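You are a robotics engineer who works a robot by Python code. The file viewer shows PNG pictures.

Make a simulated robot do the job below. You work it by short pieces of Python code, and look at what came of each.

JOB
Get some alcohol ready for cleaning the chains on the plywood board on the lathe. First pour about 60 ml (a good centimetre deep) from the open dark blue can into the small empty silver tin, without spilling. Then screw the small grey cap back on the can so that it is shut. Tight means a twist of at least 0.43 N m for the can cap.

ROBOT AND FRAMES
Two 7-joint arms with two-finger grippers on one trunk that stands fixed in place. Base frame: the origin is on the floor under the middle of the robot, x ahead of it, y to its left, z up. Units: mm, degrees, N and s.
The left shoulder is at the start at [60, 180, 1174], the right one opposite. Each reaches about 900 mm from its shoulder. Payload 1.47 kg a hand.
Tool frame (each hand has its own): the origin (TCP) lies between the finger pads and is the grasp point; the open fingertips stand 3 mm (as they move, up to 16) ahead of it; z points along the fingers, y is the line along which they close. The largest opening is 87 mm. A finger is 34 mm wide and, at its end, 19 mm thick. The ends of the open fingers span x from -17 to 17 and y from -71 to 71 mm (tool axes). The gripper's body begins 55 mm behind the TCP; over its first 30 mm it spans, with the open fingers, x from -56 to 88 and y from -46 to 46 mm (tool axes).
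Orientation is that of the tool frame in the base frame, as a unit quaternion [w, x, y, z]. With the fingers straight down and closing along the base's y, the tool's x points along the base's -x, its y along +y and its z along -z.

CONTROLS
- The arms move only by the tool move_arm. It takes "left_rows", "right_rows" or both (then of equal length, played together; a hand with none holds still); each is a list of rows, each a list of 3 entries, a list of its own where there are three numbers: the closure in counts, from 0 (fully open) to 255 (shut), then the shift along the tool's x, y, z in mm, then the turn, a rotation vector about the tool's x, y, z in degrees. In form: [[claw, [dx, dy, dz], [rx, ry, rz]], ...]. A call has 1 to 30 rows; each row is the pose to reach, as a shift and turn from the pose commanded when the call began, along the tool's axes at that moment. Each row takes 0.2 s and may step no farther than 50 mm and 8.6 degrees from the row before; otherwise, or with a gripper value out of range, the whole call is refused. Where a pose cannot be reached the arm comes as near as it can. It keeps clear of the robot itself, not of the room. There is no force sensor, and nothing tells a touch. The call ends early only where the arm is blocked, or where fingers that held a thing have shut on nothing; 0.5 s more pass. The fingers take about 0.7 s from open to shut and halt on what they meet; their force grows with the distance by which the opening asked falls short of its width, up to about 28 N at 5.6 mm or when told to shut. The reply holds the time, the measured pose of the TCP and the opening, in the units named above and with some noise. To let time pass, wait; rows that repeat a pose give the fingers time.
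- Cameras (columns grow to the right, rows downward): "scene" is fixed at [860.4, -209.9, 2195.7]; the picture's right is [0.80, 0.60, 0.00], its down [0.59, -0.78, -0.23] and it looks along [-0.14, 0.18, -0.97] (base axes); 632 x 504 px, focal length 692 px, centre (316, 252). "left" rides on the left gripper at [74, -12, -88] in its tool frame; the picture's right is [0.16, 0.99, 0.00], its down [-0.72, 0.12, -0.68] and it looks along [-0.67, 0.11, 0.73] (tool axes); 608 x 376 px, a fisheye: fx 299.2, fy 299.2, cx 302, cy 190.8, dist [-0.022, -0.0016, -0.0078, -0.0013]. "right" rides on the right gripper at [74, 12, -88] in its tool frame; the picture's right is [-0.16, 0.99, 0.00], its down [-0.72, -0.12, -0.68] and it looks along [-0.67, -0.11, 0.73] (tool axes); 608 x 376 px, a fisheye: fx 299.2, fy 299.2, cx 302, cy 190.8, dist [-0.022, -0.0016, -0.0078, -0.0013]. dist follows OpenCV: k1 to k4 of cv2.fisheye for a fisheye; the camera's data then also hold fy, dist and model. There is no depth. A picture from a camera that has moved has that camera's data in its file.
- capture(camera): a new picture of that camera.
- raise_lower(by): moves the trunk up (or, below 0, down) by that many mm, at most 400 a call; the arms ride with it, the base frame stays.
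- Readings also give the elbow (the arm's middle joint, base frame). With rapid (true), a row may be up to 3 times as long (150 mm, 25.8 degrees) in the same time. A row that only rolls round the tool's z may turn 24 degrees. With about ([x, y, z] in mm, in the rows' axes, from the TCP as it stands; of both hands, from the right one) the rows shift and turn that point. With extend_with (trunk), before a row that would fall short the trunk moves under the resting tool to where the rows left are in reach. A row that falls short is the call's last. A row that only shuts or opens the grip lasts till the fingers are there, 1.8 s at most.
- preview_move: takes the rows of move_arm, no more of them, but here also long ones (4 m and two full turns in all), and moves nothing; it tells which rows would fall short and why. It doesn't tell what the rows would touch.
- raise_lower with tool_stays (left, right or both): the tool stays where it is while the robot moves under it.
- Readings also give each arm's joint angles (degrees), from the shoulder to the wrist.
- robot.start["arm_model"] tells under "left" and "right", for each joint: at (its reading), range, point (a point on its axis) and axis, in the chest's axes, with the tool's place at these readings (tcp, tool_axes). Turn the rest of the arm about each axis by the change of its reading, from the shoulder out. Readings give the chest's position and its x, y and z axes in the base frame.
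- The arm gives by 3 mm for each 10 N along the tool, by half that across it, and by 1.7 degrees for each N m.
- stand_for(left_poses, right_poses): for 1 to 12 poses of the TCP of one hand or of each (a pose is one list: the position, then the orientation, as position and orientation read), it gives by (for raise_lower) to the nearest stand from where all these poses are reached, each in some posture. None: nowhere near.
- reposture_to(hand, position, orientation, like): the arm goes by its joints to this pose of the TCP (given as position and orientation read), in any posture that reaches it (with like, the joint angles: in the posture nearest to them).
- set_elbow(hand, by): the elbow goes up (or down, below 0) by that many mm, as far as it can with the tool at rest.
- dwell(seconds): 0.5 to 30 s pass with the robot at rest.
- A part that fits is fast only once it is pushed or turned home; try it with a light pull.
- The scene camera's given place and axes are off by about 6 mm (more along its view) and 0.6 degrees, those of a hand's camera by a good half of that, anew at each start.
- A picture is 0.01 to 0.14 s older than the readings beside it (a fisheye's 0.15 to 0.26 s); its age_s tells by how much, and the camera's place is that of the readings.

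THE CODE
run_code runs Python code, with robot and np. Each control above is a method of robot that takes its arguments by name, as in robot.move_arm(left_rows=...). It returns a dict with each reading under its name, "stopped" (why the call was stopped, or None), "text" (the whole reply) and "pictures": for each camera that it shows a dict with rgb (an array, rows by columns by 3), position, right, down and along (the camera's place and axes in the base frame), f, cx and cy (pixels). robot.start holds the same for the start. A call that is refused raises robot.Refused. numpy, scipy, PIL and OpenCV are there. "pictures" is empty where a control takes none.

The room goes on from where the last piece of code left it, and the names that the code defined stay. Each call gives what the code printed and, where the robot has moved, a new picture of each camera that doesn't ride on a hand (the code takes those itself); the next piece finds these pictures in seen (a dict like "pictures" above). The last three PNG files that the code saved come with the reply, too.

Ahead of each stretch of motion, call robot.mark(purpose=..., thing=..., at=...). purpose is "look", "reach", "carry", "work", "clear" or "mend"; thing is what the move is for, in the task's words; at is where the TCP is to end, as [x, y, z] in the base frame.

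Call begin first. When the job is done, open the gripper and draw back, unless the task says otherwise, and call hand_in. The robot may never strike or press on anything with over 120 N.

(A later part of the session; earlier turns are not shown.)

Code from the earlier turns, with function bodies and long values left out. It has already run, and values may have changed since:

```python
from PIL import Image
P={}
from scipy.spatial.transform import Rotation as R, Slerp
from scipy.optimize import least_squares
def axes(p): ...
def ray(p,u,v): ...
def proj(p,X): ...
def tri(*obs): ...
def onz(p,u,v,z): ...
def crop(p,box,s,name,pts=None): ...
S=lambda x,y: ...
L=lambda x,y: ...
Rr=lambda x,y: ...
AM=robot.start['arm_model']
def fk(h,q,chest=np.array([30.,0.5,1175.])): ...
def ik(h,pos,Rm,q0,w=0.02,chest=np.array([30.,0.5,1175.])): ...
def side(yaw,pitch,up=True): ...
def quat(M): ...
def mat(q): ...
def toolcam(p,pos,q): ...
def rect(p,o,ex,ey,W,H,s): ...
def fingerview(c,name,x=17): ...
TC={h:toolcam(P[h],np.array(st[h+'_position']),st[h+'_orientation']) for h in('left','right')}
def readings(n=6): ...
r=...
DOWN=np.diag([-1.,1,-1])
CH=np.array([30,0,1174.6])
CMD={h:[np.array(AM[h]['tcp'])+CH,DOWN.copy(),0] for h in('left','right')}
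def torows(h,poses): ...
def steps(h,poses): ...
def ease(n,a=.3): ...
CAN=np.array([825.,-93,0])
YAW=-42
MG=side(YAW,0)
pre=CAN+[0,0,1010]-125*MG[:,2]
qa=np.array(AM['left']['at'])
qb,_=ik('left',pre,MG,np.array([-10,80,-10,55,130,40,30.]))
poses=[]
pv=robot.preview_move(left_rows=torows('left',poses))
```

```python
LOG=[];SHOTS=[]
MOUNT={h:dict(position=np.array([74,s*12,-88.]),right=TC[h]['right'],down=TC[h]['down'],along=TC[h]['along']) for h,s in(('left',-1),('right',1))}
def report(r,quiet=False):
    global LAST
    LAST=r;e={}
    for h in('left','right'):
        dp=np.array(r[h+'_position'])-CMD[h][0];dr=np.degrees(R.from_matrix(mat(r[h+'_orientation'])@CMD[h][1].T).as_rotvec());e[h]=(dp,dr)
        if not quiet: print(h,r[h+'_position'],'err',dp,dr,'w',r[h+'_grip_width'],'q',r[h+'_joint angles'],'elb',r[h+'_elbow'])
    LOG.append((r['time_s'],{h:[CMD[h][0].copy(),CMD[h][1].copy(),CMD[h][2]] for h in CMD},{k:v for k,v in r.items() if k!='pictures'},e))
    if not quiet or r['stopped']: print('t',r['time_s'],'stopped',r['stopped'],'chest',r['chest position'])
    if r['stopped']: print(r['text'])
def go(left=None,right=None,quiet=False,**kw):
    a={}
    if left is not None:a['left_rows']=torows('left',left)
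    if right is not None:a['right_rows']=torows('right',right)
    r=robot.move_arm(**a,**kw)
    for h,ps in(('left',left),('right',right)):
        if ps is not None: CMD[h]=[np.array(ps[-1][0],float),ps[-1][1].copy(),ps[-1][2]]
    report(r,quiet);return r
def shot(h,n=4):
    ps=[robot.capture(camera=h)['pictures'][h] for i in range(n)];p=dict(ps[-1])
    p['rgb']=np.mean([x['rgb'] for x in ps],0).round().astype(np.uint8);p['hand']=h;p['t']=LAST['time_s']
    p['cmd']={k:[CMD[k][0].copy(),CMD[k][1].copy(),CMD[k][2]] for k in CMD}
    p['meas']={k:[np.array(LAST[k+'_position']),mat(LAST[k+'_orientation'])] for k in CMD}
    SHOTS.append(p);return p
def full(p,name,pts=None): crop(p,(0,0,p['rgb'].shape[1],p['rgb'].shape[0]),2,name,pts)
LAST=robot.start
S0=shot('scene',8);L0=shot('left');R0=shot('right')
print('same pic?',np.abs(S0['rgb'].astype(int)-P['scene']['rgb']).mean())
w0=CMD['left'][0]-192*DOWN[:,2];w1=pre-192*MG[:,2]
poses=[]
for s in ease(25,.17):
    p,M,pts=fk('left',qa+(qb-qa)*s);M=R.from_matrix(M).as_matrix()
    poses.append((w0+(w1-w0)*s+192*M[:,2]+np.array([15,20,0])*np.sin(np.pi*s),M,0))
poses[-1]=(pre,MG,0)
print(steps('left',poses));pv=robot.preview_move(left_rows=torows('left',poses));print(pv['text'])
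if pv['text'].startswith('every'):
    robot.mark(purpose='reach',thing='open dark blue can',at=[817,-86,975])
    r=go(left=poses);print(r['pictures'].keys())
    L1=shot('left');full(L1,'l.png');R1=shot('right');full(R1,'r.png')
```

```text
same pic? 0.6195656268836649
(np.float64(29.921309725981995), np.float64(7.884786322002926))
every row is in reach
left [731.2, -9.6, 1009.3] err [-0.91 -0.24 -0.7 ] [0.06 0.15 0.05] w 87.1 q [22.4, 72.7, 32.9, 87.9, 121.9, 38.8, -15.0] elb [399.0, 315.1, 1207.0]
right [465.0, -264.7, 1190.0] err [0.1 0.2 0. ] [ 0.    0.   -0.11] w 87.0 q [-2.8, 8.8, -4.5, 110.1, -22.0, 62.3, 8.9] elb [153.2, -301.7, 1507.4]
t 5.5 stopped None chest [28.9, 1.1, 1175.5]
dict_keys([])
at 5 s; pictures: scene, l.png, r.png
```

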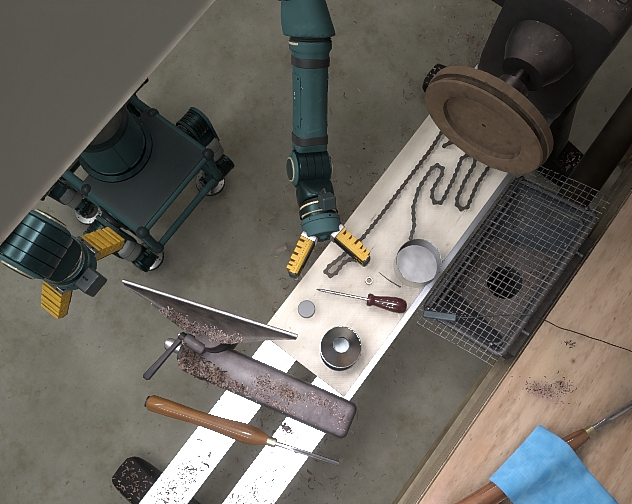

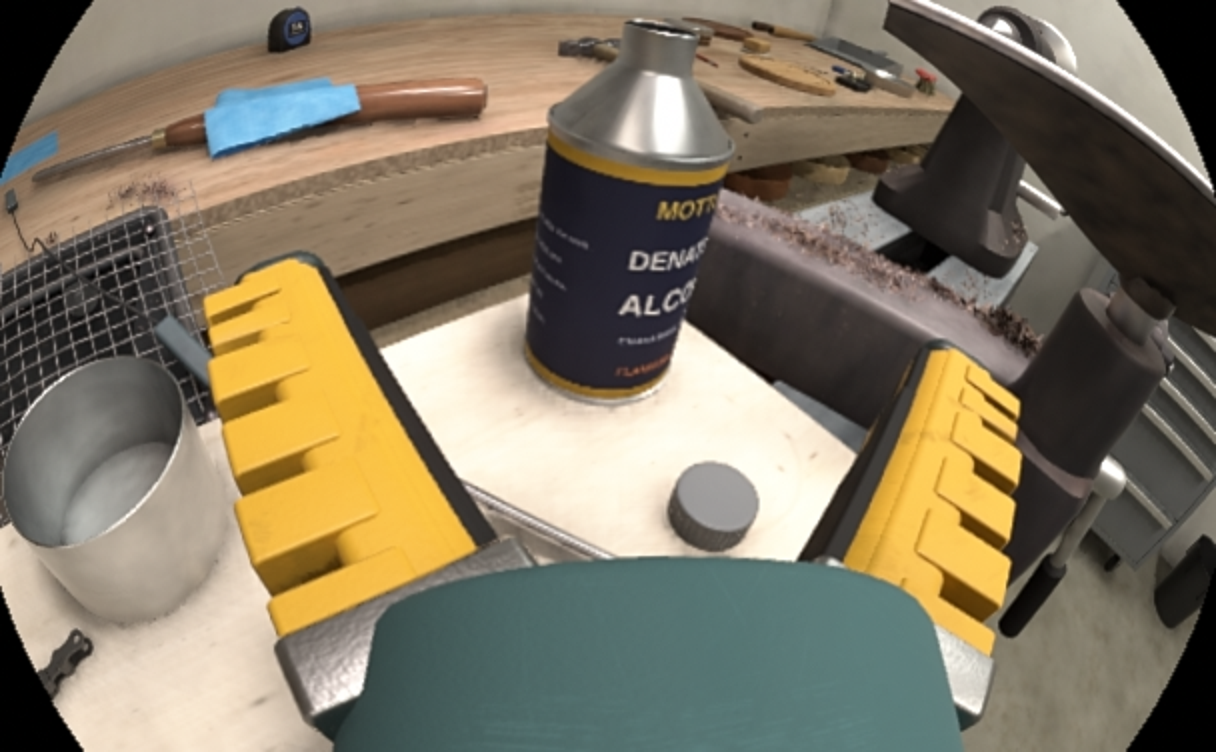

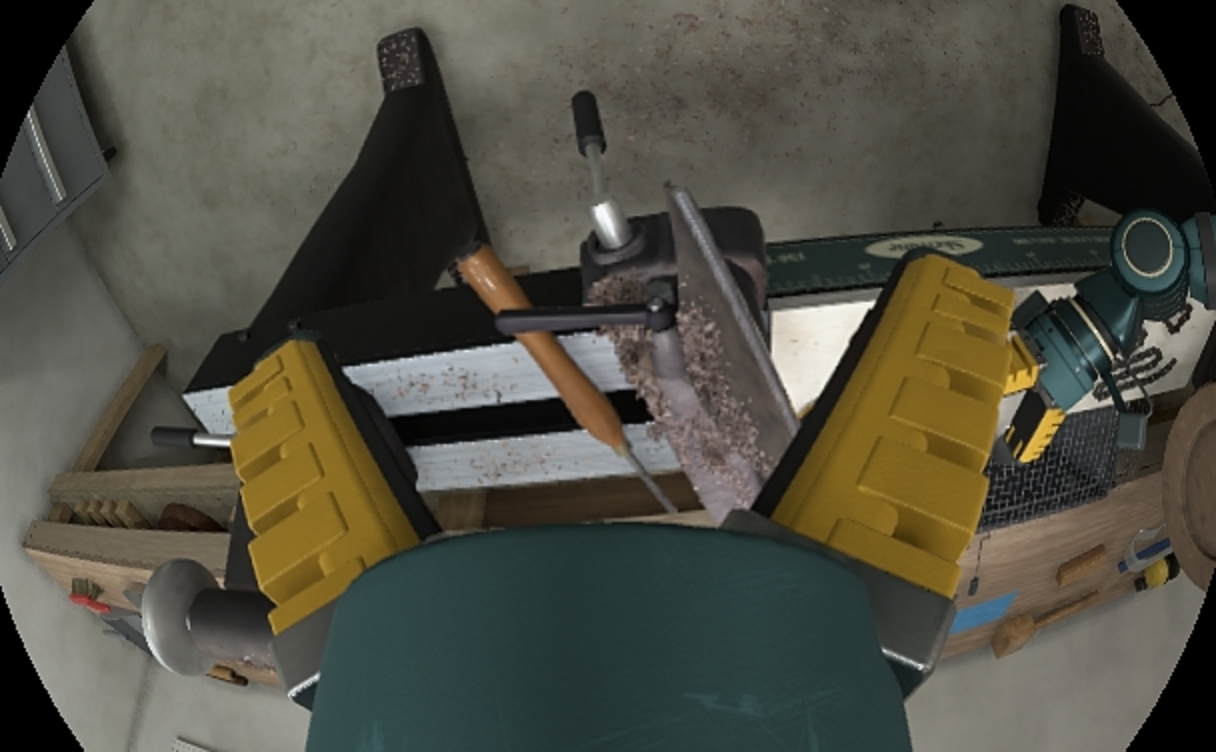

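```python
crop(L1,(250,0,390,210),6,'a.png');crop(L1,(0,165,130,325),7,'b.png');crop(L1,(320,215,400,295),10,'c.png')
print(toolcam(L1,L1['meas']['left'][0],LAST['left_orientation'])['position'],toolcam(R1,R1['meas']['right'][0],LAST['right_orientation'])['position'])
```

```text
[ 75.88 -12.56 -88.47] [ 72.72  11.55 -87.  ]
at 5 s; pictures: a.png, b.png, c.png
```

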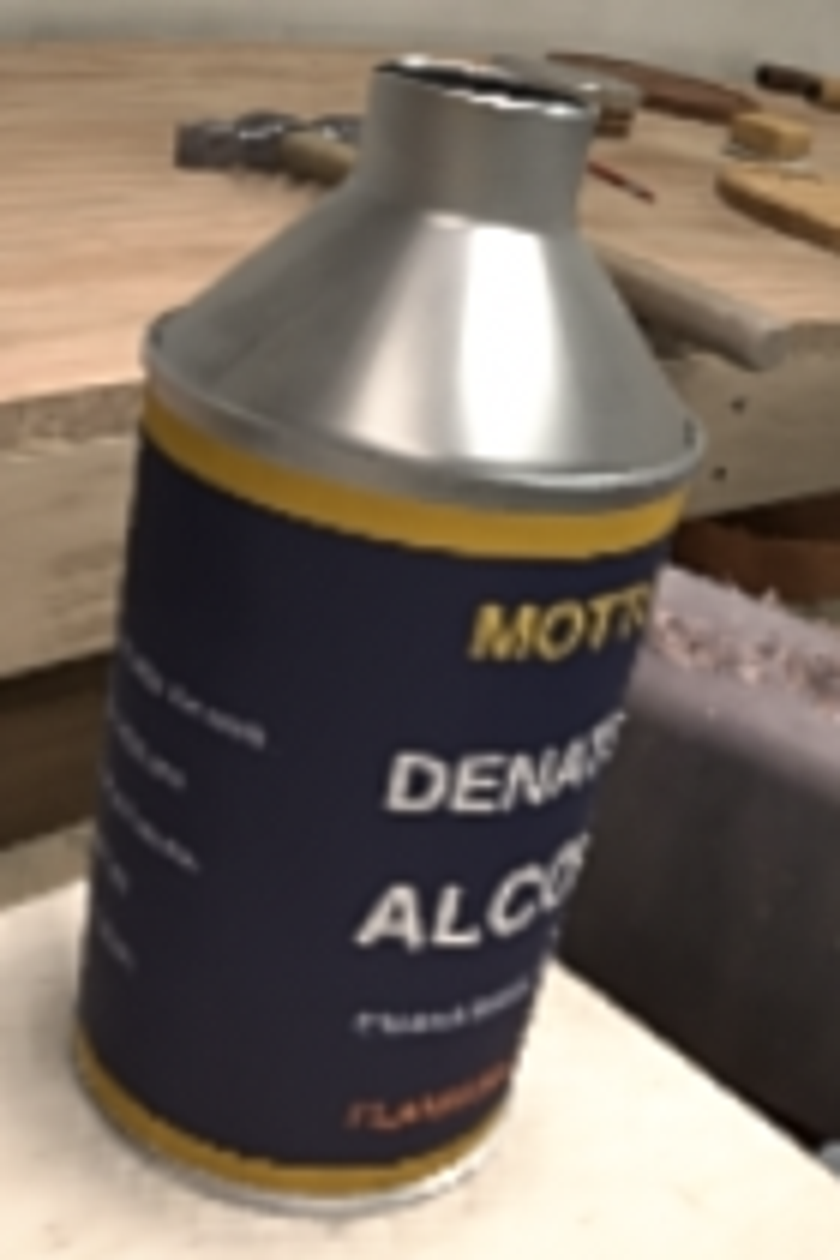

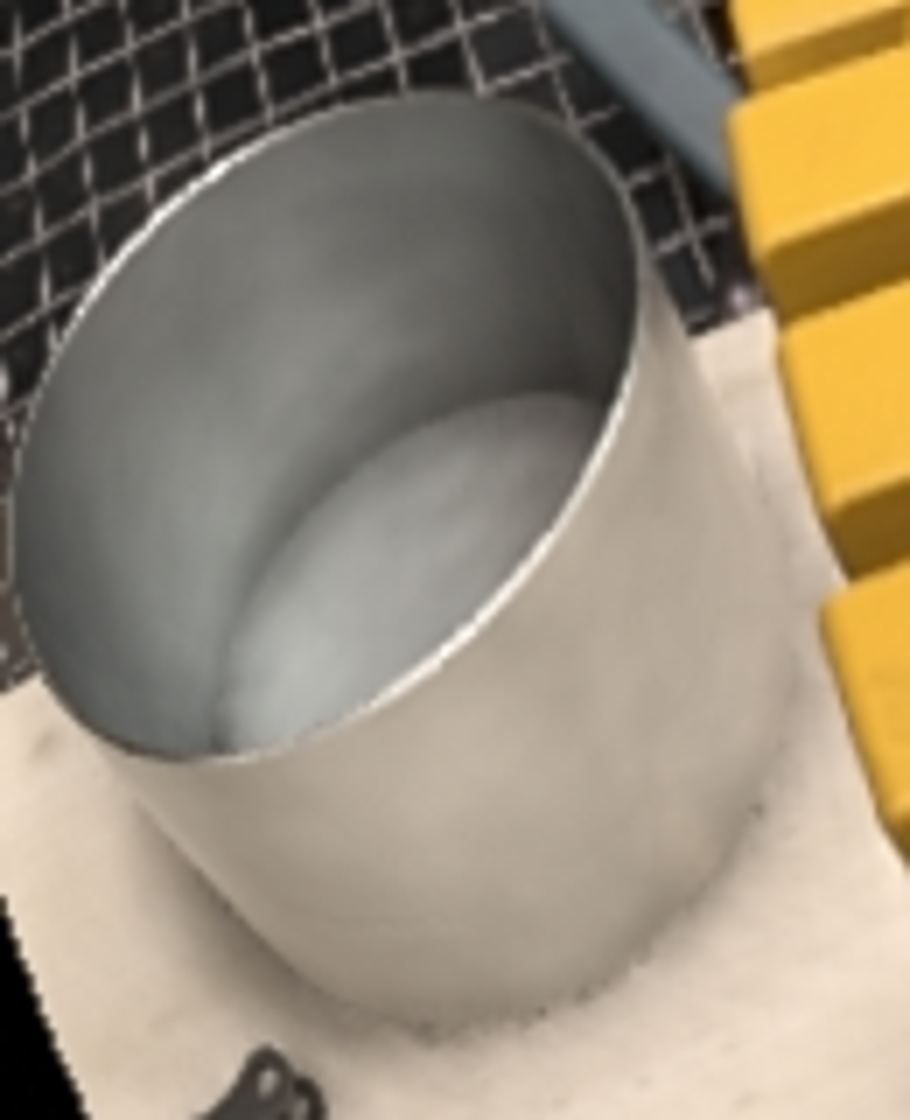

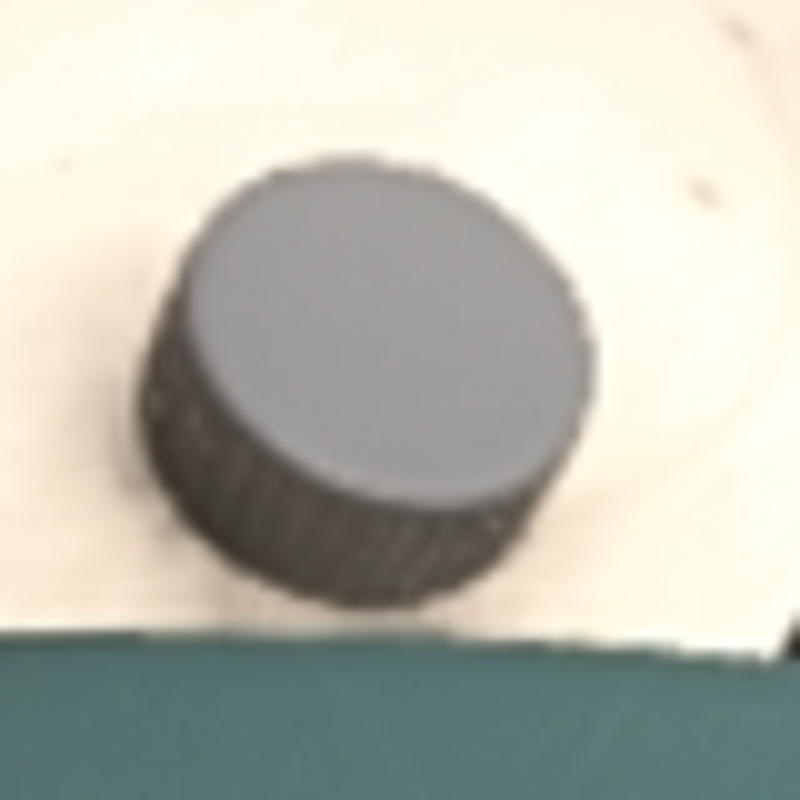

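```python
def pair(p,b1,b2,s,name):
    ims=[np.array(Image.fromarray(p['rgb']).crop(b).resize(((b[2]-b[0])*s,(b[3]-b[1])*s),Image.BICUBIC)) for b in(b1,b2)]
    Image.fromarray(np.hstack(ims)).save(name)
pair(L1,(90,115,270,370),(390,115,520,370),4,'a.png')
pair(R1,(105,115,230,370),(355,115,520,370),4,'b.png')
S1=shot('scene');crop(S1,(275,190,385,300),10,'c.png')
```

```text
at 5 s; pictures: a.png, b.png, c.png
```

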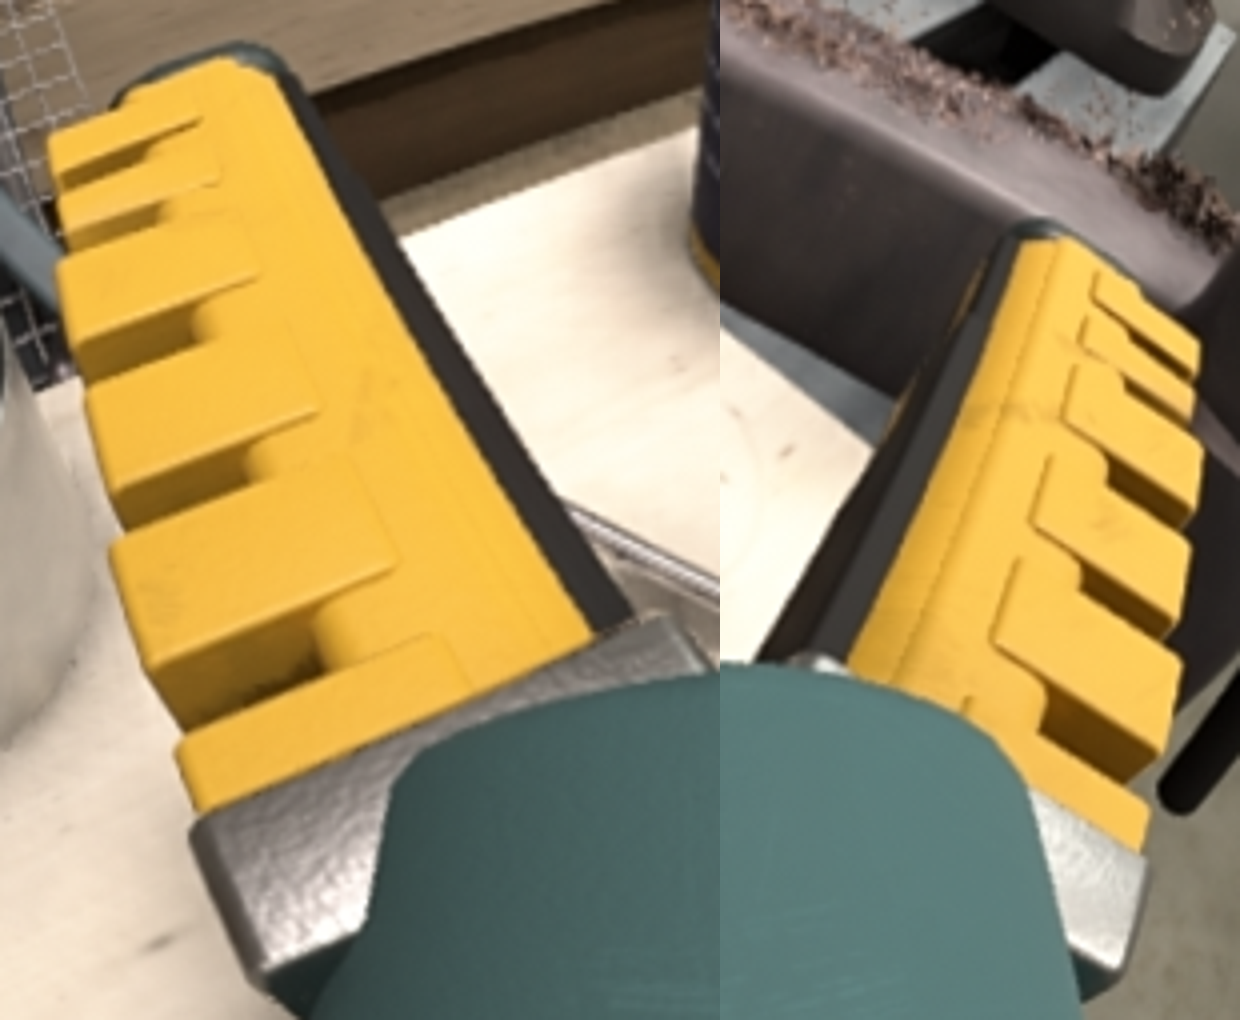

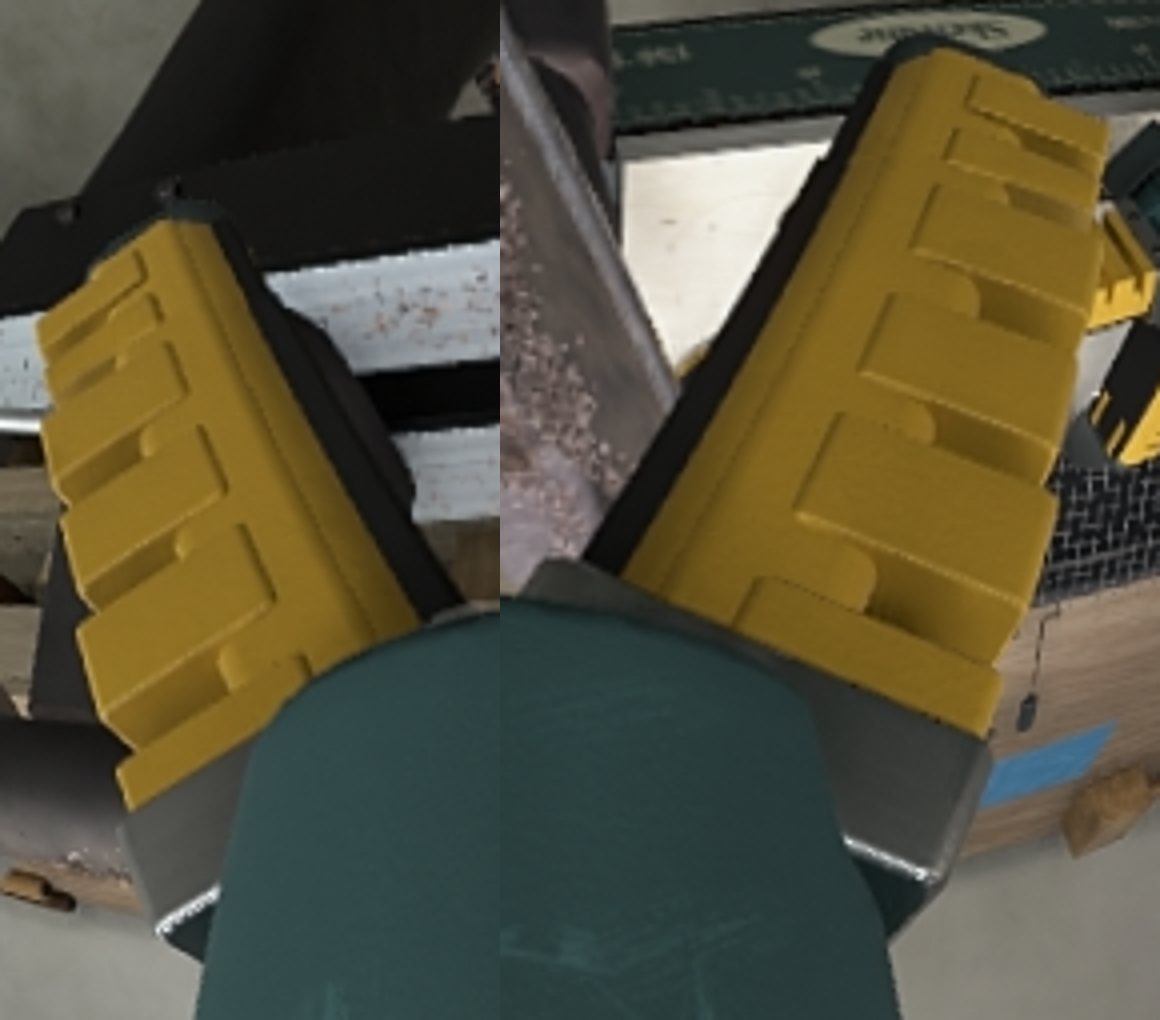

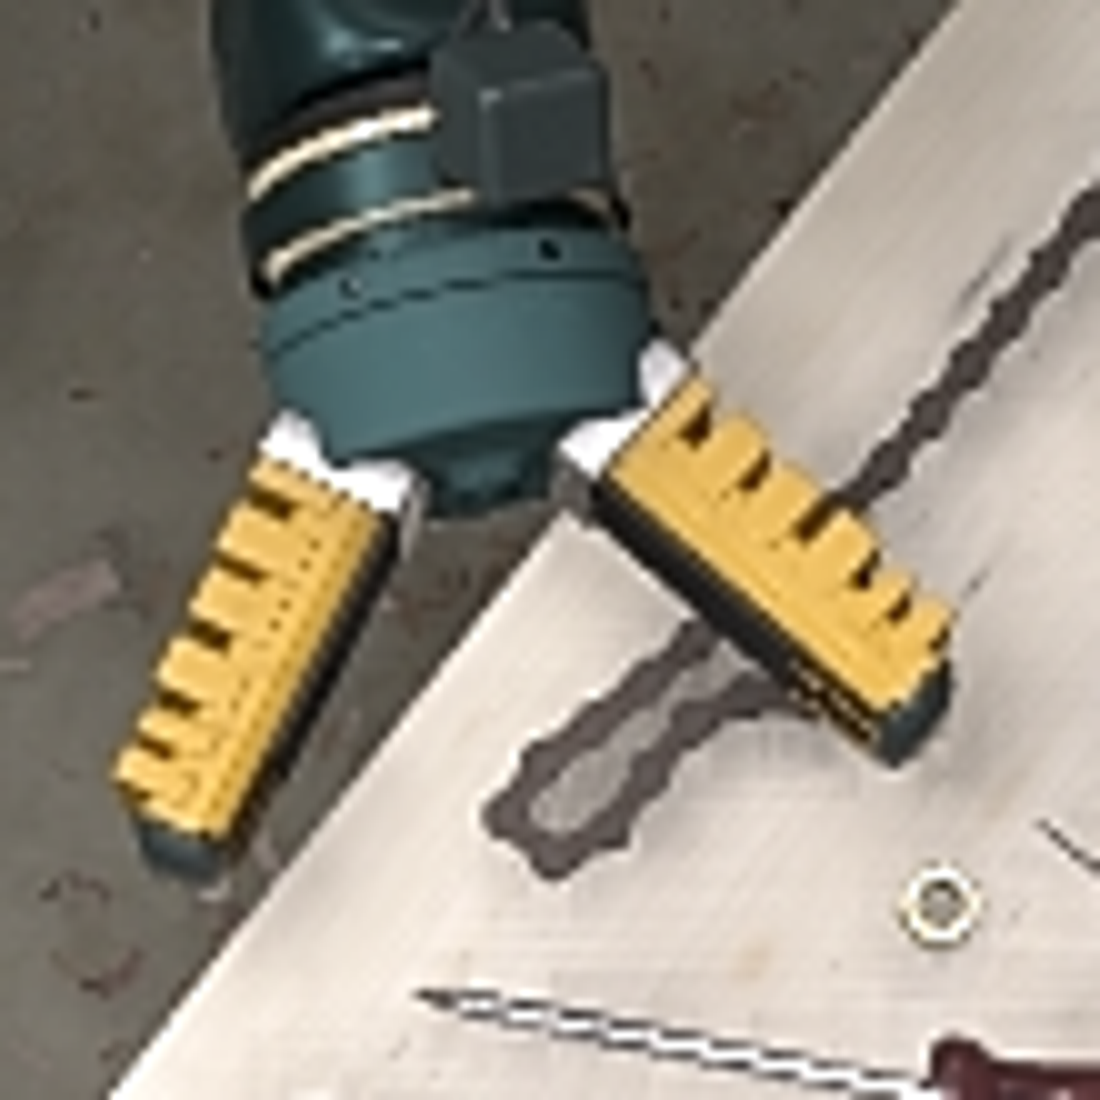

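```python
def px(pts,box,s): return (np.array(pts,float)+.5)/s-.5+np.array(box[:2])
FLm=px([(47,138),(225,57),(109,548),(152,672),(176,745),(203,815),(397,566),(268,972),(318,410)],(90,115),4)
FLp=px([(1200,341),(1063,235),(1183,662),(1160,752),(1148,806),(1142,853),(994,642),(1120,970),(1034,522)],(390-180,115),4)
FRm=px([(35,320),(165,219),(77,630),(104,716),(116,772),(131,810),(273,598),(162,932),(226,492)],(105,115),4)
FRp=px([(1107,120),(947,47),(1056,497),(1028,603),(1002,675),(988,738),(796,512),(932,878),(860,371)],(355-125,115),4)
def circ(x,y,z,r,n=90):
    t=np.linspace(0,2*np.pi,n+1);return np.c_[x+r*np.cos(t),y+r*np.sin(t),np.full(n+1,z)]
def dcurve(C,pts):
    a=C[:-1][None];d=(C[1:]-C[:-1])[None];v=pts[:,None]-a
    t=np.clip((v*d).sum(2)/(d*d).sum(2),0,1);e=v-t[...,None]*d;n=np.linalg.norm(e,axis=2);i=n.argmin(1);k=np.arange(len(pts))
    return n[k,i]*np.sign(d[0,i,0]*e[k,i,1]-d[0,i,1]*e[k,i,0])
def adj(c,d):
    c=dict(c);Q=R.from_rotvec(np.radians(d[3:6])).as_matrix();c['position']=np.array(c['position'])+d[:3]
    for k in('right','down','along'): c[k]=Q@np.array(c[k])
    return c
def tcam(h,V): return adj({**P[h],**MOUNT[h]},V[h])
def wcam(p,V,key=None):
    h=p['hand']
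    if h=='scene': return adj(p,V['scene'])
    c=tcam(h,V);pos,M,_=p['cmd'][h];o=dict(p);o['position']=pos+M@c['position']
    for k in('right','down','along'): o[k]=M@c[k]
    return adj(o,V[key]) if key in V else o
def sil(c,pts,x,y,r):
    o=[]
    for u,v in pts:
        a,d=ray(c,u,v);w=np.array([x,y])-a[:2];dist=abs(w[0]*d[1]-w[1]*d[0])/np.hypot(d[0],d[1]);o.append((dist-r)*c['f']/(np.linalg.norm(w)/np.hypot(d[0],d[1])))
    return np.array(o)
def solve(V0,fun,**kw):
    ks=list(V0);sz=[np.size(V0[k]) for k in ks]
    def un(x): return {k:a.reshape(np.shape(V0[k])) for k,a in zip(ks,np.split(x,np.cumsum(sz)[:-1]))}
    s=least_squares(lambda x:np.concatenate([np.ravel(a) for a in fun(un(x)).values()]),np.concatenate([np.ravel(V0[k]) for k in ks]).astype(float),loss='soft_l1',**kw)
    sd=np.sqrt(np.diag(np.linalg.pinv(s.jac.T@s.jac)));V=un(s.x)
    print({k:round(float(np.sqrt(np.mean(np.square(a)))),2) for k,a in fun(V).items()})
    return V,un(sd)
A_=lambda p:px(p,(250,0),6);B_=lambda p:px(p,(0,165),7);C_=lambda p:px(p,(320,215),10)
Sa=lambda p:px(p,(290,290),12);Sb=lambda p:px(p,(380,220),12);La=lambda p:px(p,(100,50),6)
def res(V):
    E={};cl,cr=tcam('left',V),tcam('right',V);F=V['F'];Fm=F*[1,-1,1]
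    E['pl']=V['left']/[2.5,2.5,2.5,.35,.35,.35];E['pr']=V['right']/[2.5,2.5,2.5,.35,.35,.35];E['ps']=V['scene']/[5,5,10,.5,.5,.5]
    for k in('L0','L1'):E['p'+k]=V[k]/[.7,.7,.7,.15,.15,.15]
    E['fl']=np.r_[proj(cl,Fm)-FLm,proj(cl,F)-FLp]/.6;E['fr']=np.r_[proj(cr,Fm)-FRm,proj(cr,F)-FRp]/.6
    E['fx']=np.r_[(F[[0,2,3,4,5,6,8],0]-17)/.7,(F[0,1]-71)/1.]
    s=wcam(S0,V);l0=wcam(L0,V,'L0');l1=wcam(L1,V,'L1')
    pos,M,_=L1['cmd']['left']
    E['fs']=(proj(s,pos+V['L1'][:3]+np.array([Fm[0],F[0],Fm[5],F[5]])@M.T)-px([(948,610),(112,775),(693,375),(265,458)],(275,190),10))/.6
    zb=V['zb'][0];x,y,r,h1,h2,h3,rn,hy1,hy0=V['can']
    E['can sil']=sil(l1,A_([(135,480),(112,660),(92,830),(79,1000),(661,580),(630,690),(590,840),(530,1030)]),x,y,r)/.5
    E['can y1']=dcurve(proj(l1,circ(x,y,zb+hy1,r)),A_([(160,452),(240,497),(340,531),(460,555),(560,559),(640,550)]))/.5
    E['can y0']=dcurve(proj(l1,circ(x,y,zb+hy0,r)),A_([(95,1058),(150,1112),(230,1150),(330,1166),(420,1158),(480,1130)]))/.5
    E['can b']=dcurve(proj(l1,circ(x,y,zb+.5,r+.5)),A_([(130,1155),(230,1200),(330,1214),(420,1203)]))/.8
    E['can rim']=dcurve(proj(l1,circ(x,y,zb+h1,r+.7)),A_([(143,350),(200,408),(330,455),(480,482),(620,483),(707,440)]))/.8
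    E['neck sil']=sil(l1,A_([(369,100),(360,160),(591,140),(579,210)]),x,y,rn)/.5
    E['neck b']=dcurve(proj(l1,circ(x,y,zb+h2,rn)),A_([(430,212),(480,224),(540,232)]))/.5
    E['neck t']=dcurve(proj(l1,circ(x,y,zb+h3,rn-.3)),A_([(374,68),(420,57),(480,63),(560,84),(595,108),(540,108),(480,100),(420,86)]))/.6
    E['s rim']=dcurve(proj(s,circ(x,y,zb+h1,r)),Sa([(610,438),(740,475),(835,595),(848,655),(800,855),(600,935),(450,880),(368,760),(366,660),(440,505)]))/.5
    E['s neck']=dcurve(proj(s,circ(x,y,zb+h3,rn-.5)),Sa([(614,565),(712,660),(614,758),(516,660)]))/.5
    x,y,r,h,hf=V['tin']
    E['tin rim']=dcurve(proj(l1,circ(x,y,zb+h,r)),B_([(430,91),(320,115),(215,172),(110,272),(40,395),(12,520),(30,640),(100,735),(210,762),(350,718),(465,635),(560,525),(620,400),(641,270),(610,170),(540,108)]))/.5
    E['tin floor']=dcurve(proj(l1,circ(x,y,zb+hf,r-.5)),B_([(218,700),(240,610),(300,520),(380,445),(470,402),(560,392)]))/.8
    E['tin b']=dcurve(proj(l1,circ(x,y,zb,r+.3)),B_([(330,1000),(430,1031),(540,1018),(640,960),(757,810),(795,680)]))/1
    E['hf']=[(hf-1.5)/1.5]
    E['tin s']=dcurve(proj(s,circ(x,y,zb+h,r)),Sb([(460,227),(320,268),(215,390),(198,480),(230,605),(330,715),(480,757),(620,715),(727,550),(730,450),(690,340),(590,255)]))/.5
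    E['tin l0']=dcurve(proj(l0,circ(x,y,zb+h,r)),La([(860,595),(790,615),(744,690),(780,775),(880,815),(970,788),(1016,715),(980,635)]))/.6
    x,y,r,h=V['cap']
    E['cap t']=dcurve(proj(l1,circ(x,y,zb+h,r-.4)),C_([(350,157),(250,180),(188,280),(220,385),(310,470),(430,507),(540,470),(596,360),(555,255),(460,182)]))/.5
    E['cap b']=dcurve(proj(l1,circ(x,y,zb,r)),C_([(140,410),(170,500),(260,578),(370,609),(470,585)]))/.5
    E['cap s']=dcurve(proj(s,circ(x,y,zb+h,r)),Sa([(200,119),(96,228),(302,225),(128,150),(275,152)]))/.5
    E['cap l0']=dcurve(proj(l0,circ(x,y,zb+h,r)),La([(247,265),(262,298),(297,314),(330,298)]))/.6
    E['cap l0b']=dcurve(proj(l0,circ(x,y,zb,r)),La([(305,199),(340,212),(355,245)]))/.6
    X=V['X']
    E['Xs']=(proj(s,X)-px([(595,402),(334,447),(645,361),(753,434)],(250,200),5))/.5
    E['Xl']=(proj(l0,X)-La([(662,450),(420,243),(742,470),(744,602)]))/.6
    E['Xz']=(X[[2,3],2]-zb-1)/1.5
    return E
F0=[]
for u,v in FRp:
    o,d=ray(TC['right'],u,v);F0.append(o+d*(17-o[0])/d[0])
V0=dict(left=np.zeros(6),right=np.zeros(6),scene=np.zeros(6),L0=np.zeros(6),L1=np.zeros(6),F=np.array(F0),zb=[907.],can=[825,-93,35,110,135,150,14,103,8],tin=[843,122,41,60,1.5],cap=[729,-69,16,14],X=np.array([[790,46,911],[722,-27,916],[796,71,909],[844,72,909.]]))
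V,SD=solve(V0,res)
for k in V: print(k,V[k],'+-',SD[k] if k not in 'FX' else '')
```

```text
{'pl': 1.12, 'pr': 0.82, 'ps': 0.6, 'pL0': 0.16, 'pL1': 0.24, 'fl': 0.57, 'fr': 0.99, 'fx': 0.94, 'fs': 0.53, 'can sil': 0.62, 'can y1': 0.38, 'can y0': 0.37, 'can b': 0.72, 'can rim': 0.66, 'neck sil': 0.75, 'neck b': 0.44, 'neck t': 1.01, 's rim': 0.58, 's neck': 0.42, 'tin rim': 0.6, 'tin floor': 0.37, 'tin b': 0.51, 'hf': 1.07, 'tin s': 0.49, 'tin l0': 0.74, 'cap t': 0.42, 'cap b': 0.23, 'cap s': 0.41, 'cap l0': 0.24, 'cap l0b': 0.33, 'Xs': 0.16, 'Xl': 0.21, 'Xz': 0.3}
left [-3.35 -4.32  3.87  0.14  0.12  0.13] +- [0.64 0.3  1.54 0.08 0.18 0.1 ]
right [ 0.11 -0.26 -0.46  0.14 -0.53  0.43] +- [0.71 0.31 1.55 0.1  0.28 0.14]
scene [-0.78  1.83  4.78 -0.64 -0.1  -0.17] +- [3.94 4.17 6.9  0.2  0.19 0.19]
L0 [ 0.06  0.03 -0.12  0.04  0.02  0.02] +- [0.69 0.68 0.71 0.13 0.14 0.13]
L1 [-0.04 -0.06  0.1   0.07  0.04 -0.01] +- [0.68 0.68 0.7  0.13 0.13 0.13]
F [[ 16.93  73.52 -16.44]
 [ 15.61  63.53  -1.38]
 [ 17.26  49.24 -52.44]
 [ 16.75  44.3  -59.02]
 [ 16.86  41.42 -62.97]
 [ 17.43  38.83 -66.4 ]
 [ 17.04  32.22 -49.97]
 [ 18.44  33.49 -73.76]
 [ 16.97  39.78 -39.93]] +- 
zb [899.] +- [1.45]
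can [ 826.85 -106.31   35.08  113.08  137.44  152.71   13.57  103.86    9.22] +- [1.41 1.32 0.25 0.84 0.91 0.99 0.23 0.74 0.59]
tin [846.67 113.54  41.62  49.75   3.1 ] +- [1.49 1.17 0.27 0.63 0.75]
cap [730.77 -78.89  16.29  14.08] +- [1.22 1.31 0.19 0.51]
X [[792.03  36.81 902.81]
 [723.67 -37.16 908.17]
 [797.95  61.72 900.14]
 [847.48  63.04 900.63]] +-
at 5 s; pictures: none, as the robot has not moved
```

```python
s_=wcam(S0,V);l0=wcam(L0,V,'L0');l1=wcam(L1,V,'L1');r0=wcam(R0,V)
print('rest tip',tri((s_,*S(237,683)[1:]),(l0,*L(148,335)[1:]),(l1,*L(890,2)[1:])),'near',tri((s_,123,282),(r0,*Rr(675,187)[1:])))
def lin(h,p1,M1,n,c=None,a=.35,start=None):
    p0,M0,c0=start or CMD[h];c=c0 if c is None else c;rv=R.from_matrix(M0.T@M1).as_rotvec()
    return [(p0+(np.array(p1)-p0)*s,M0@R.from_rotvec(rv*s).as_matrix(),c0+(c-c0)*s) for s in ease(n,a)]
def bez(ctrl,s):
    c=np.array(ctrl,float)
    while len(c)>1:c=c[:-1]*(1-s)+c[1:]*s
    return c[0]
ZB=V['zb'][0];CAN=np.array([*V['can'][:2],0]);G=CAN+[0,0,975.5]-8*MG[:,2];print(G)
p0=CMD['left'][0]
poses=[(bez([p0,G-55*MG[:,2],G],s),MG,0) for s in ease(9)]+[(G,MG,c) for c in(25,50,75,110,255)]
robot.mark(purpose='reach',thing='open dark blue can',at=G.tolist())
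go(left=poses)
L2=shot('left');full(L2,'l.png');S2=shot('scene');crop(S2,(280,270,390,380),10,'c.png')
```

```text
rest tip (array([ 763.84, -141.53, 1087.24]), [0.7, 2.1, 2.1]) near (array([ 481.98, -242.39, 1084.96]), [1.1, 1.1])
[ 820.9  -100.96  975.5 ]
left [820.6, -101.4, 974.9] err [-0.3  -0.44 -0.6 ] [ 0.19  0.27 -0.02] w 58.6 q [6.5, 90.9, 32.2, 50.0, 107.5, 30.3, 5.7] elb [422.9, 187.8, 1131.6]
right [465.0, -264.6, 1190.0] err [0.1 0.3 0. ] [ 0.    0.   -0.11] w 87.0 q [-2.8, 8.8, -4.5, 110.1, -22.0, 62.3, 8.9] elb [153.2, -301.7, 1507.4]
t 9.7 stopped None chest [29.0, 1.1, 1175.5]
at 10 s; pictures: scene, l.png, c.png
```

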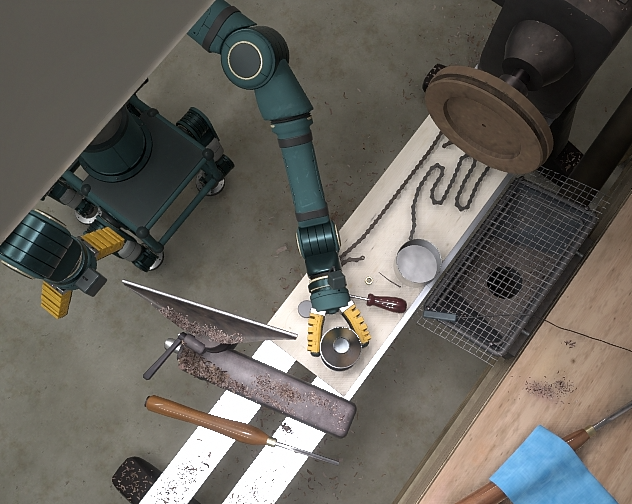

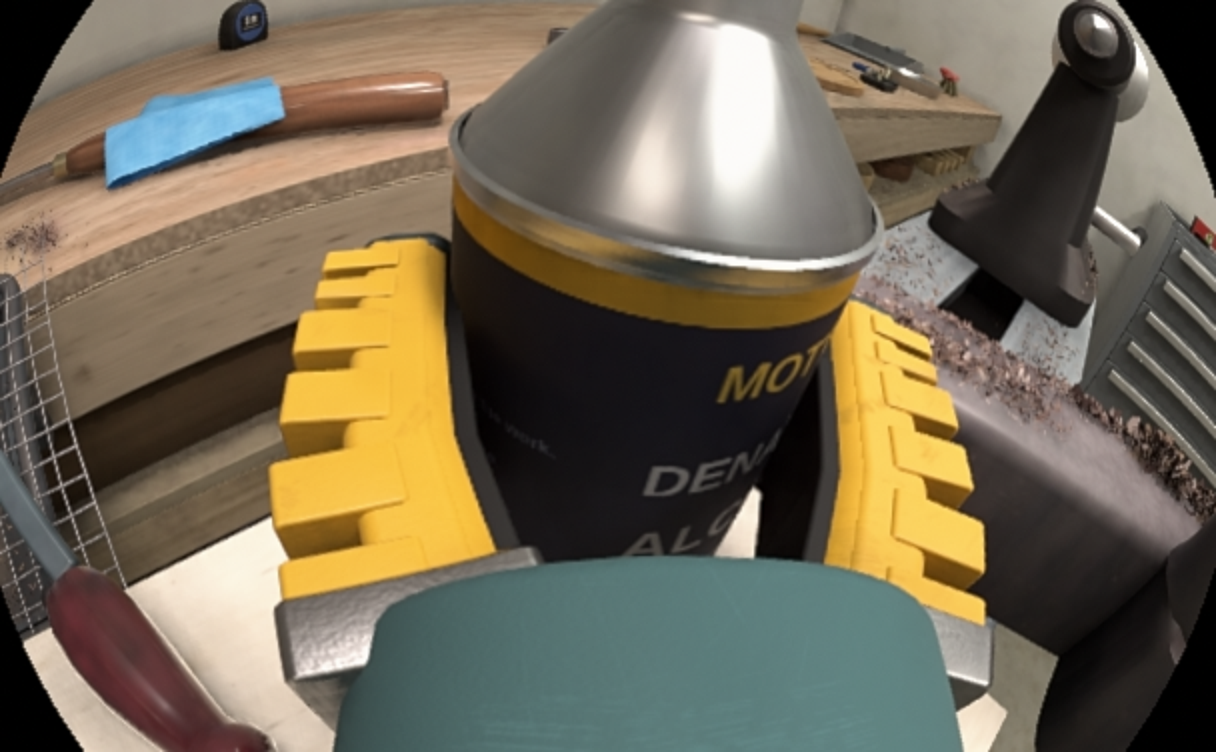

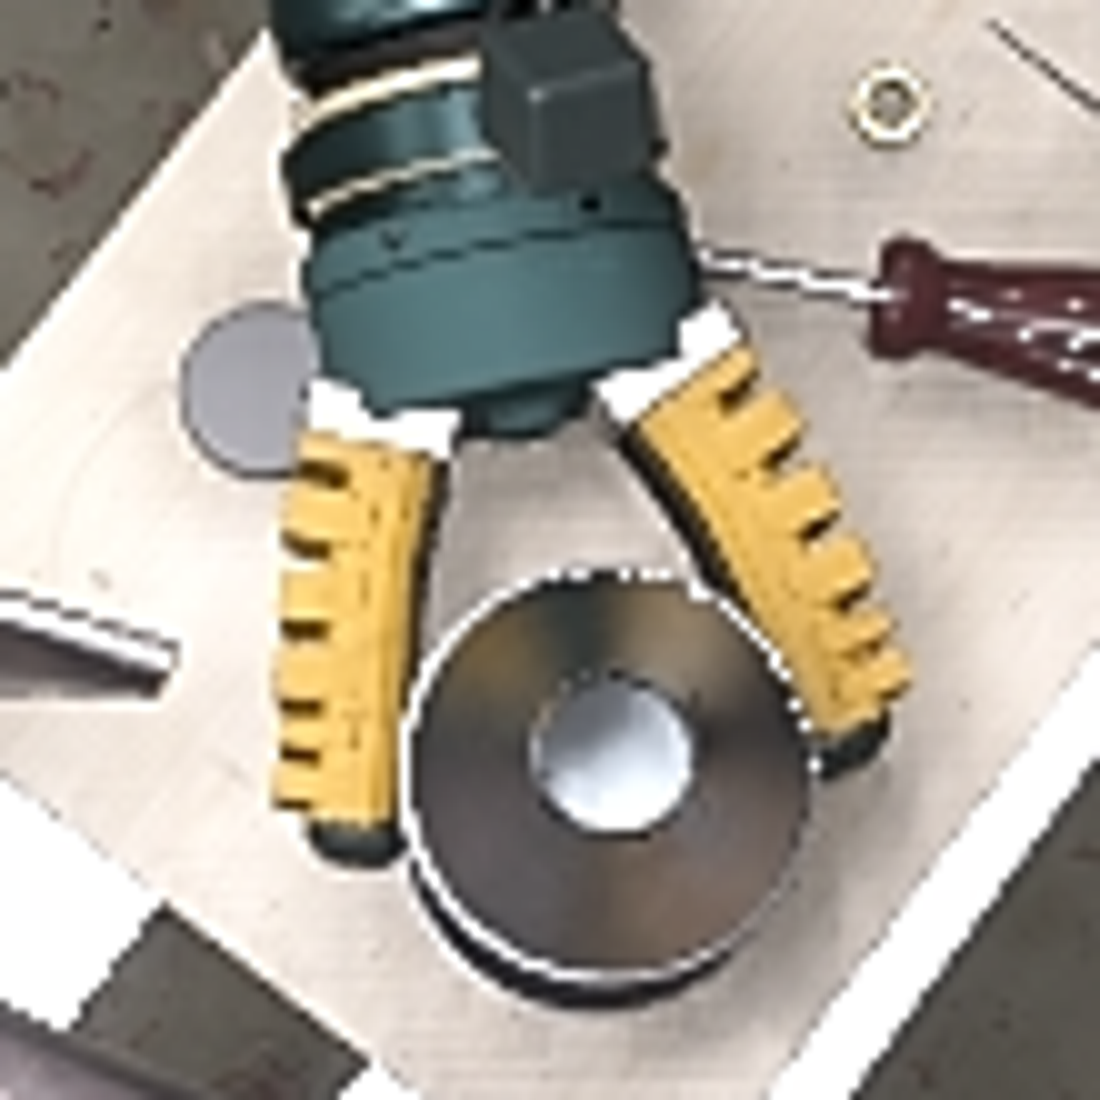

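```python
from scipy.ndimage import map_coordinates,gaussian_filter1d
_,_,RC,H1,H2,H3,RN,HY1,HY0=V['can'];TIN=V['tin'].copy();cl=tcam('left',V)
def cancirc(u,h,r,n=90):
    # u: x of can bottom, y, z (at grip height), lean about y, about z  (left tool frame)
    Q=R.from_rotvec(np.radians([0,u[3],u[4]])).as_matrix();t=np.linspace(0,2*np.pi,n+1)
    return np.c_[np.full(n+1,h+u[0]),r*np.cos(t),r*np.sin(t)]@Q.T+[0,u[1],u[2]]
u0=np.array([ZB-975.5,0,8,0,0])
def canpts(u): return np.vstack([cancirc(u,HY1,RC),cancirc(u,H1,RC+.7),cancirc(u,H2,RN),cancirc(u,H3,RN)])
full({**cl,'rgb':L2['rgb']},'l.png',canpts(u0))
# volume vs tilt
hh=np.arange(2.25,H3,.5);rr=np.interp(hh,[0,H1,H2,H3],[RC-.8,RC-.8,RN-.8,RN-.8])
def vol(t,head=0):
    t=np.radians(t);lev=H3*np.cos(t)-(RN-.8)*np.sin(t)+head
    a=np.clip((hh*np.cos(t)-lev)/np.sin(t)/rr,-1,1);return (rr**2*(np.arccos(a)-a*np.sqrt(1-a*a))).sum()*.5/1000
print([(t,round(vol(t))) for t in range(30,106,5)])
LIP=np.array([u0[0]+H3,-RN,8.]);dpour=-MG[:,1]
body=np.vstack([cancirc(u0,h,np.interp(h,[0,H1,H2,H3],[RC+.7,RC+.7,RN,RN]),24) for h in list(np.arange(0,113,8))+[113,120,130,138,152]])
fing=np.array([[x,s*y,z] for x in(-17,0,17) for s in(-1,1) for y,z in[(40,14),(52,11),(59,0),(55,-15),(50,-30),(44,-45),(38,-60),(36,-80),(40,-110)]])
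PTS=np.vstack([body,fing]);ZR=ZB+TIN[3]
def clear(p,M):
    X=p+PTS@M.T;dr=np.maximum(np.hypot(X[:,0]-TIN[0],X[:,1]-TIN[1])-TIN[2],0);dz=np.maximum(X[:,2]-ZR,0)
    return round(float(np.hypot(dr,dz).min()),1),round(float(X[:,2].min()-ZB),1)
def pourpose(t,back,h):
    M=MG@R.from_euler('z',-t,degrees=True).as_matrix()
    return np.array([TIN[0],TIN[1],ZR+h])-back*dpour+4*MG[:,2]-M@LIP,M
for t in range(30,100,10): print(t,[(h,clear(*pourpose(t,8,h))) for h in(35,45,55,65,75,90)])
```

```text
[(30, 459), (35, 458), (40, 457), (45, 451), (50, 444), (55, 433), (60, 418), (65, 397), (70, 365), (75, 314), (80, 249), (85, 183), (90, 119), (95, 62), (100, 24), (105, 9)]
30 [(35, (0.0, -58.6)), (45, (0.0, -48.6)), (55, (0.0, -38.6)), (65, (0.0, -28.6)), (75, (0.0, -18.6)), (90, (0.0, -3.6))]
40 [(35, (0.0, -46.5)), (45, (0.0, -36.5)), (55, (0.0, -26.5)), (65, (0.0, -16.5)), (75, (0.0, -6.5)), (90, (0.0, 8.5))]
50 [(35, (0.0, -30.4)), (45, (0.0, -20.4)), (55, (0.0, -10.4)), (65, (0.0, -0.4)), (75, (0.0, 9.6)), (90, (6.2, 24.6))]
60 [(35, (0.0, -10.8)), (45, (0.0, -0.8)), (55, (0.0, 9.2)), (65, (0.0, 19.2)), (75, (6.1, 29.2)), (90, (15.9, 44.2))]
70 [(35, (0.2, 10.2)), (45, (6.6, 20.2)), (55, (6.6, 30.2)), (65, (7.0, 40.2)), (75, (13.8, 50.2)), (90, (27.9, 65.2))]
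80 [(35, (6.5, 23.8)), (45, (16.3, 33.8)), (55, (16.9, 43.8)), (65, (19.7, 53.8)), (75, (26.2, 63.8)), (90, (38.9, 78.8))]
90 [(35, (14.2, 39.3)), (45, (23.6, 49.3)), (55, (27.4, 59.3)), (65, (32.3, 69.3)), (75, (39.2, 79.3)), (90, (51.5, 94.3))]
at 10 s; pictures: l.png
```

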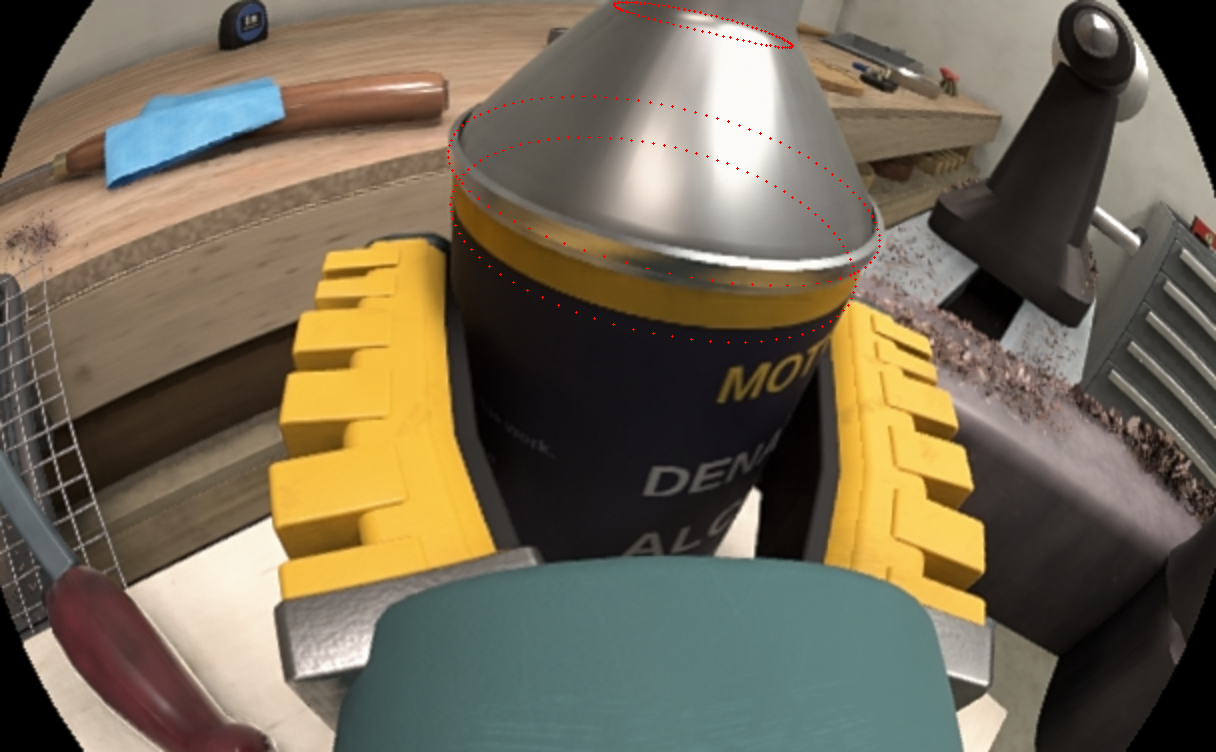

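```python
from scipy.interpolate import PchipInterpolator as PI
fb=PI([50,60,65,70,75,80,90,105],[22,17,14,12,10,8,7,5]);fh=PI([50,60,65,70,75,80,90,105],[108,85,72,59,48,40,32,26])
def PP(t): return pourpose(t,float(fb(t)),float(fh(t)))
for t in(50,55,60,65,70,75,80,85,90,95):print(t,PP(t)[0],clear(*PP(t)))
p0=CMD['left'][0];p1,M1=PP(60)
poses=[]
for s in ease(22,.3):
    k=np.clip((s-.25)/.75,0,1);t=60*(k*k*(2-k))
    poses.append((bez([p0,p0+[-3,4,65],p1+[-8,-75,25],p1],s),MG@R.from_euler('z',-t,degrees=True).as_matrix(),255))
print([clear(p,M) for p,M,c in poses],steps('left',poses))
print(np.array([p for p,M,c in poses])[::2])
pv=robot.preview_move(left_rows=torows('left',poses+[(*PP(t),255) for t in range(65,101,5)]));print(pv['text'])
if pv['text'].startswith('every') and min(clear(p,M)[0] for p,M,c in poses)>9:
    robot.mark(purpose='carry',thing='open dark blue can',at=p1.tolist())
    go(left=poses)
    L3=shot('left');full(L3,'l.png');S3=shot('scene');crop(S3,(320,200,460,330),8,'c.png')
```

```text
50 [ 784.07   50.   1018.16] (26.1, 42.6)
55 [ 783.57   49.44 1013.1 ] (21.6, 40.9)
60 [ 783.62   49.49 1007.39] (16.6, 39.2)
65 [ 784.27   50.22 1000.84] (9.1, 37.1)
70 [784.64  50.63 994.43] (10.6, 34.2)
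75 [785.4   51.47 990.13] (14.0, 29.7)
80 [786.55  52.75 988.88] (11.4, 28.8)
85 [787.13  53.4  990.92] (10.4, 31.7)
90 [788.02  54.38 994.32] (11.1, 36.3)
95 [789.4   55.92 998.32] (12.5, 39.1)
[(96.4, 1.0), (96.6, 3.7), (97.1, 8.2), (97.8, 14.0), (98.7, 20.7), (99.7, 27.9), (100.5, 35.0), (100.8, 40.3), (100.4, 43.3), (98.9, 44.4), (92.0, 44.2), (84.6, 43.2), (76.2, 42.0), (67.7, 40.8), (58.8, 40.0), (47.7, 39.6), (38.7, 39.4), (30.3, 39.4), (24.1, 39.4), (19.8, 39.3), (17.4, 39.2), (16.6, 39.2)] (np.float64(13.973917925801734), np.float64(6.891090314398189))
[[ 820.86 -100.89  976.45]
 [ 820.28 -100.04  983.7 ]
 [ 818.19  -96.55  996.24]
 [ 813.16  -87.24 1010.51]
 [ 805.96  -72.01 1020.49]
 [ 798.13  -52.36 1025.2 ]
 [ 790.87  -29.13 1025.36]
 [ 785.33   -3.15 1021.72]
 [ 782.78   22.14 1015.73]
 [ 782.84   39.57 1010.61]
 [ 783.5    48.39 1007.76]]
every row is in reach
left [783.9, 49.6, 1006.1] err [ 0.28  0.11 -1.29] [0.15 0.19 0.17] w 58.6 q [29.2, 78.5, 42.1, 74.1, 96.0, 28.6, 64.0] elb [389.2, 343.5, 1162.9]
right [465.2, -264.7, 1189.9] err [ 0.3  0.2 -0.1] [ 0.    0.   -0.11] w 87.0 q [-2.8, 8.8, -4.5, 110.1, -22.0, 62.3, 8.9] elb [153.2, -301.7, 1507.4]
t 14.5 stopped None chest [29.2, 1.1, 1175.5]
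at 15 s; pictures: scene, l.png, c.png
```

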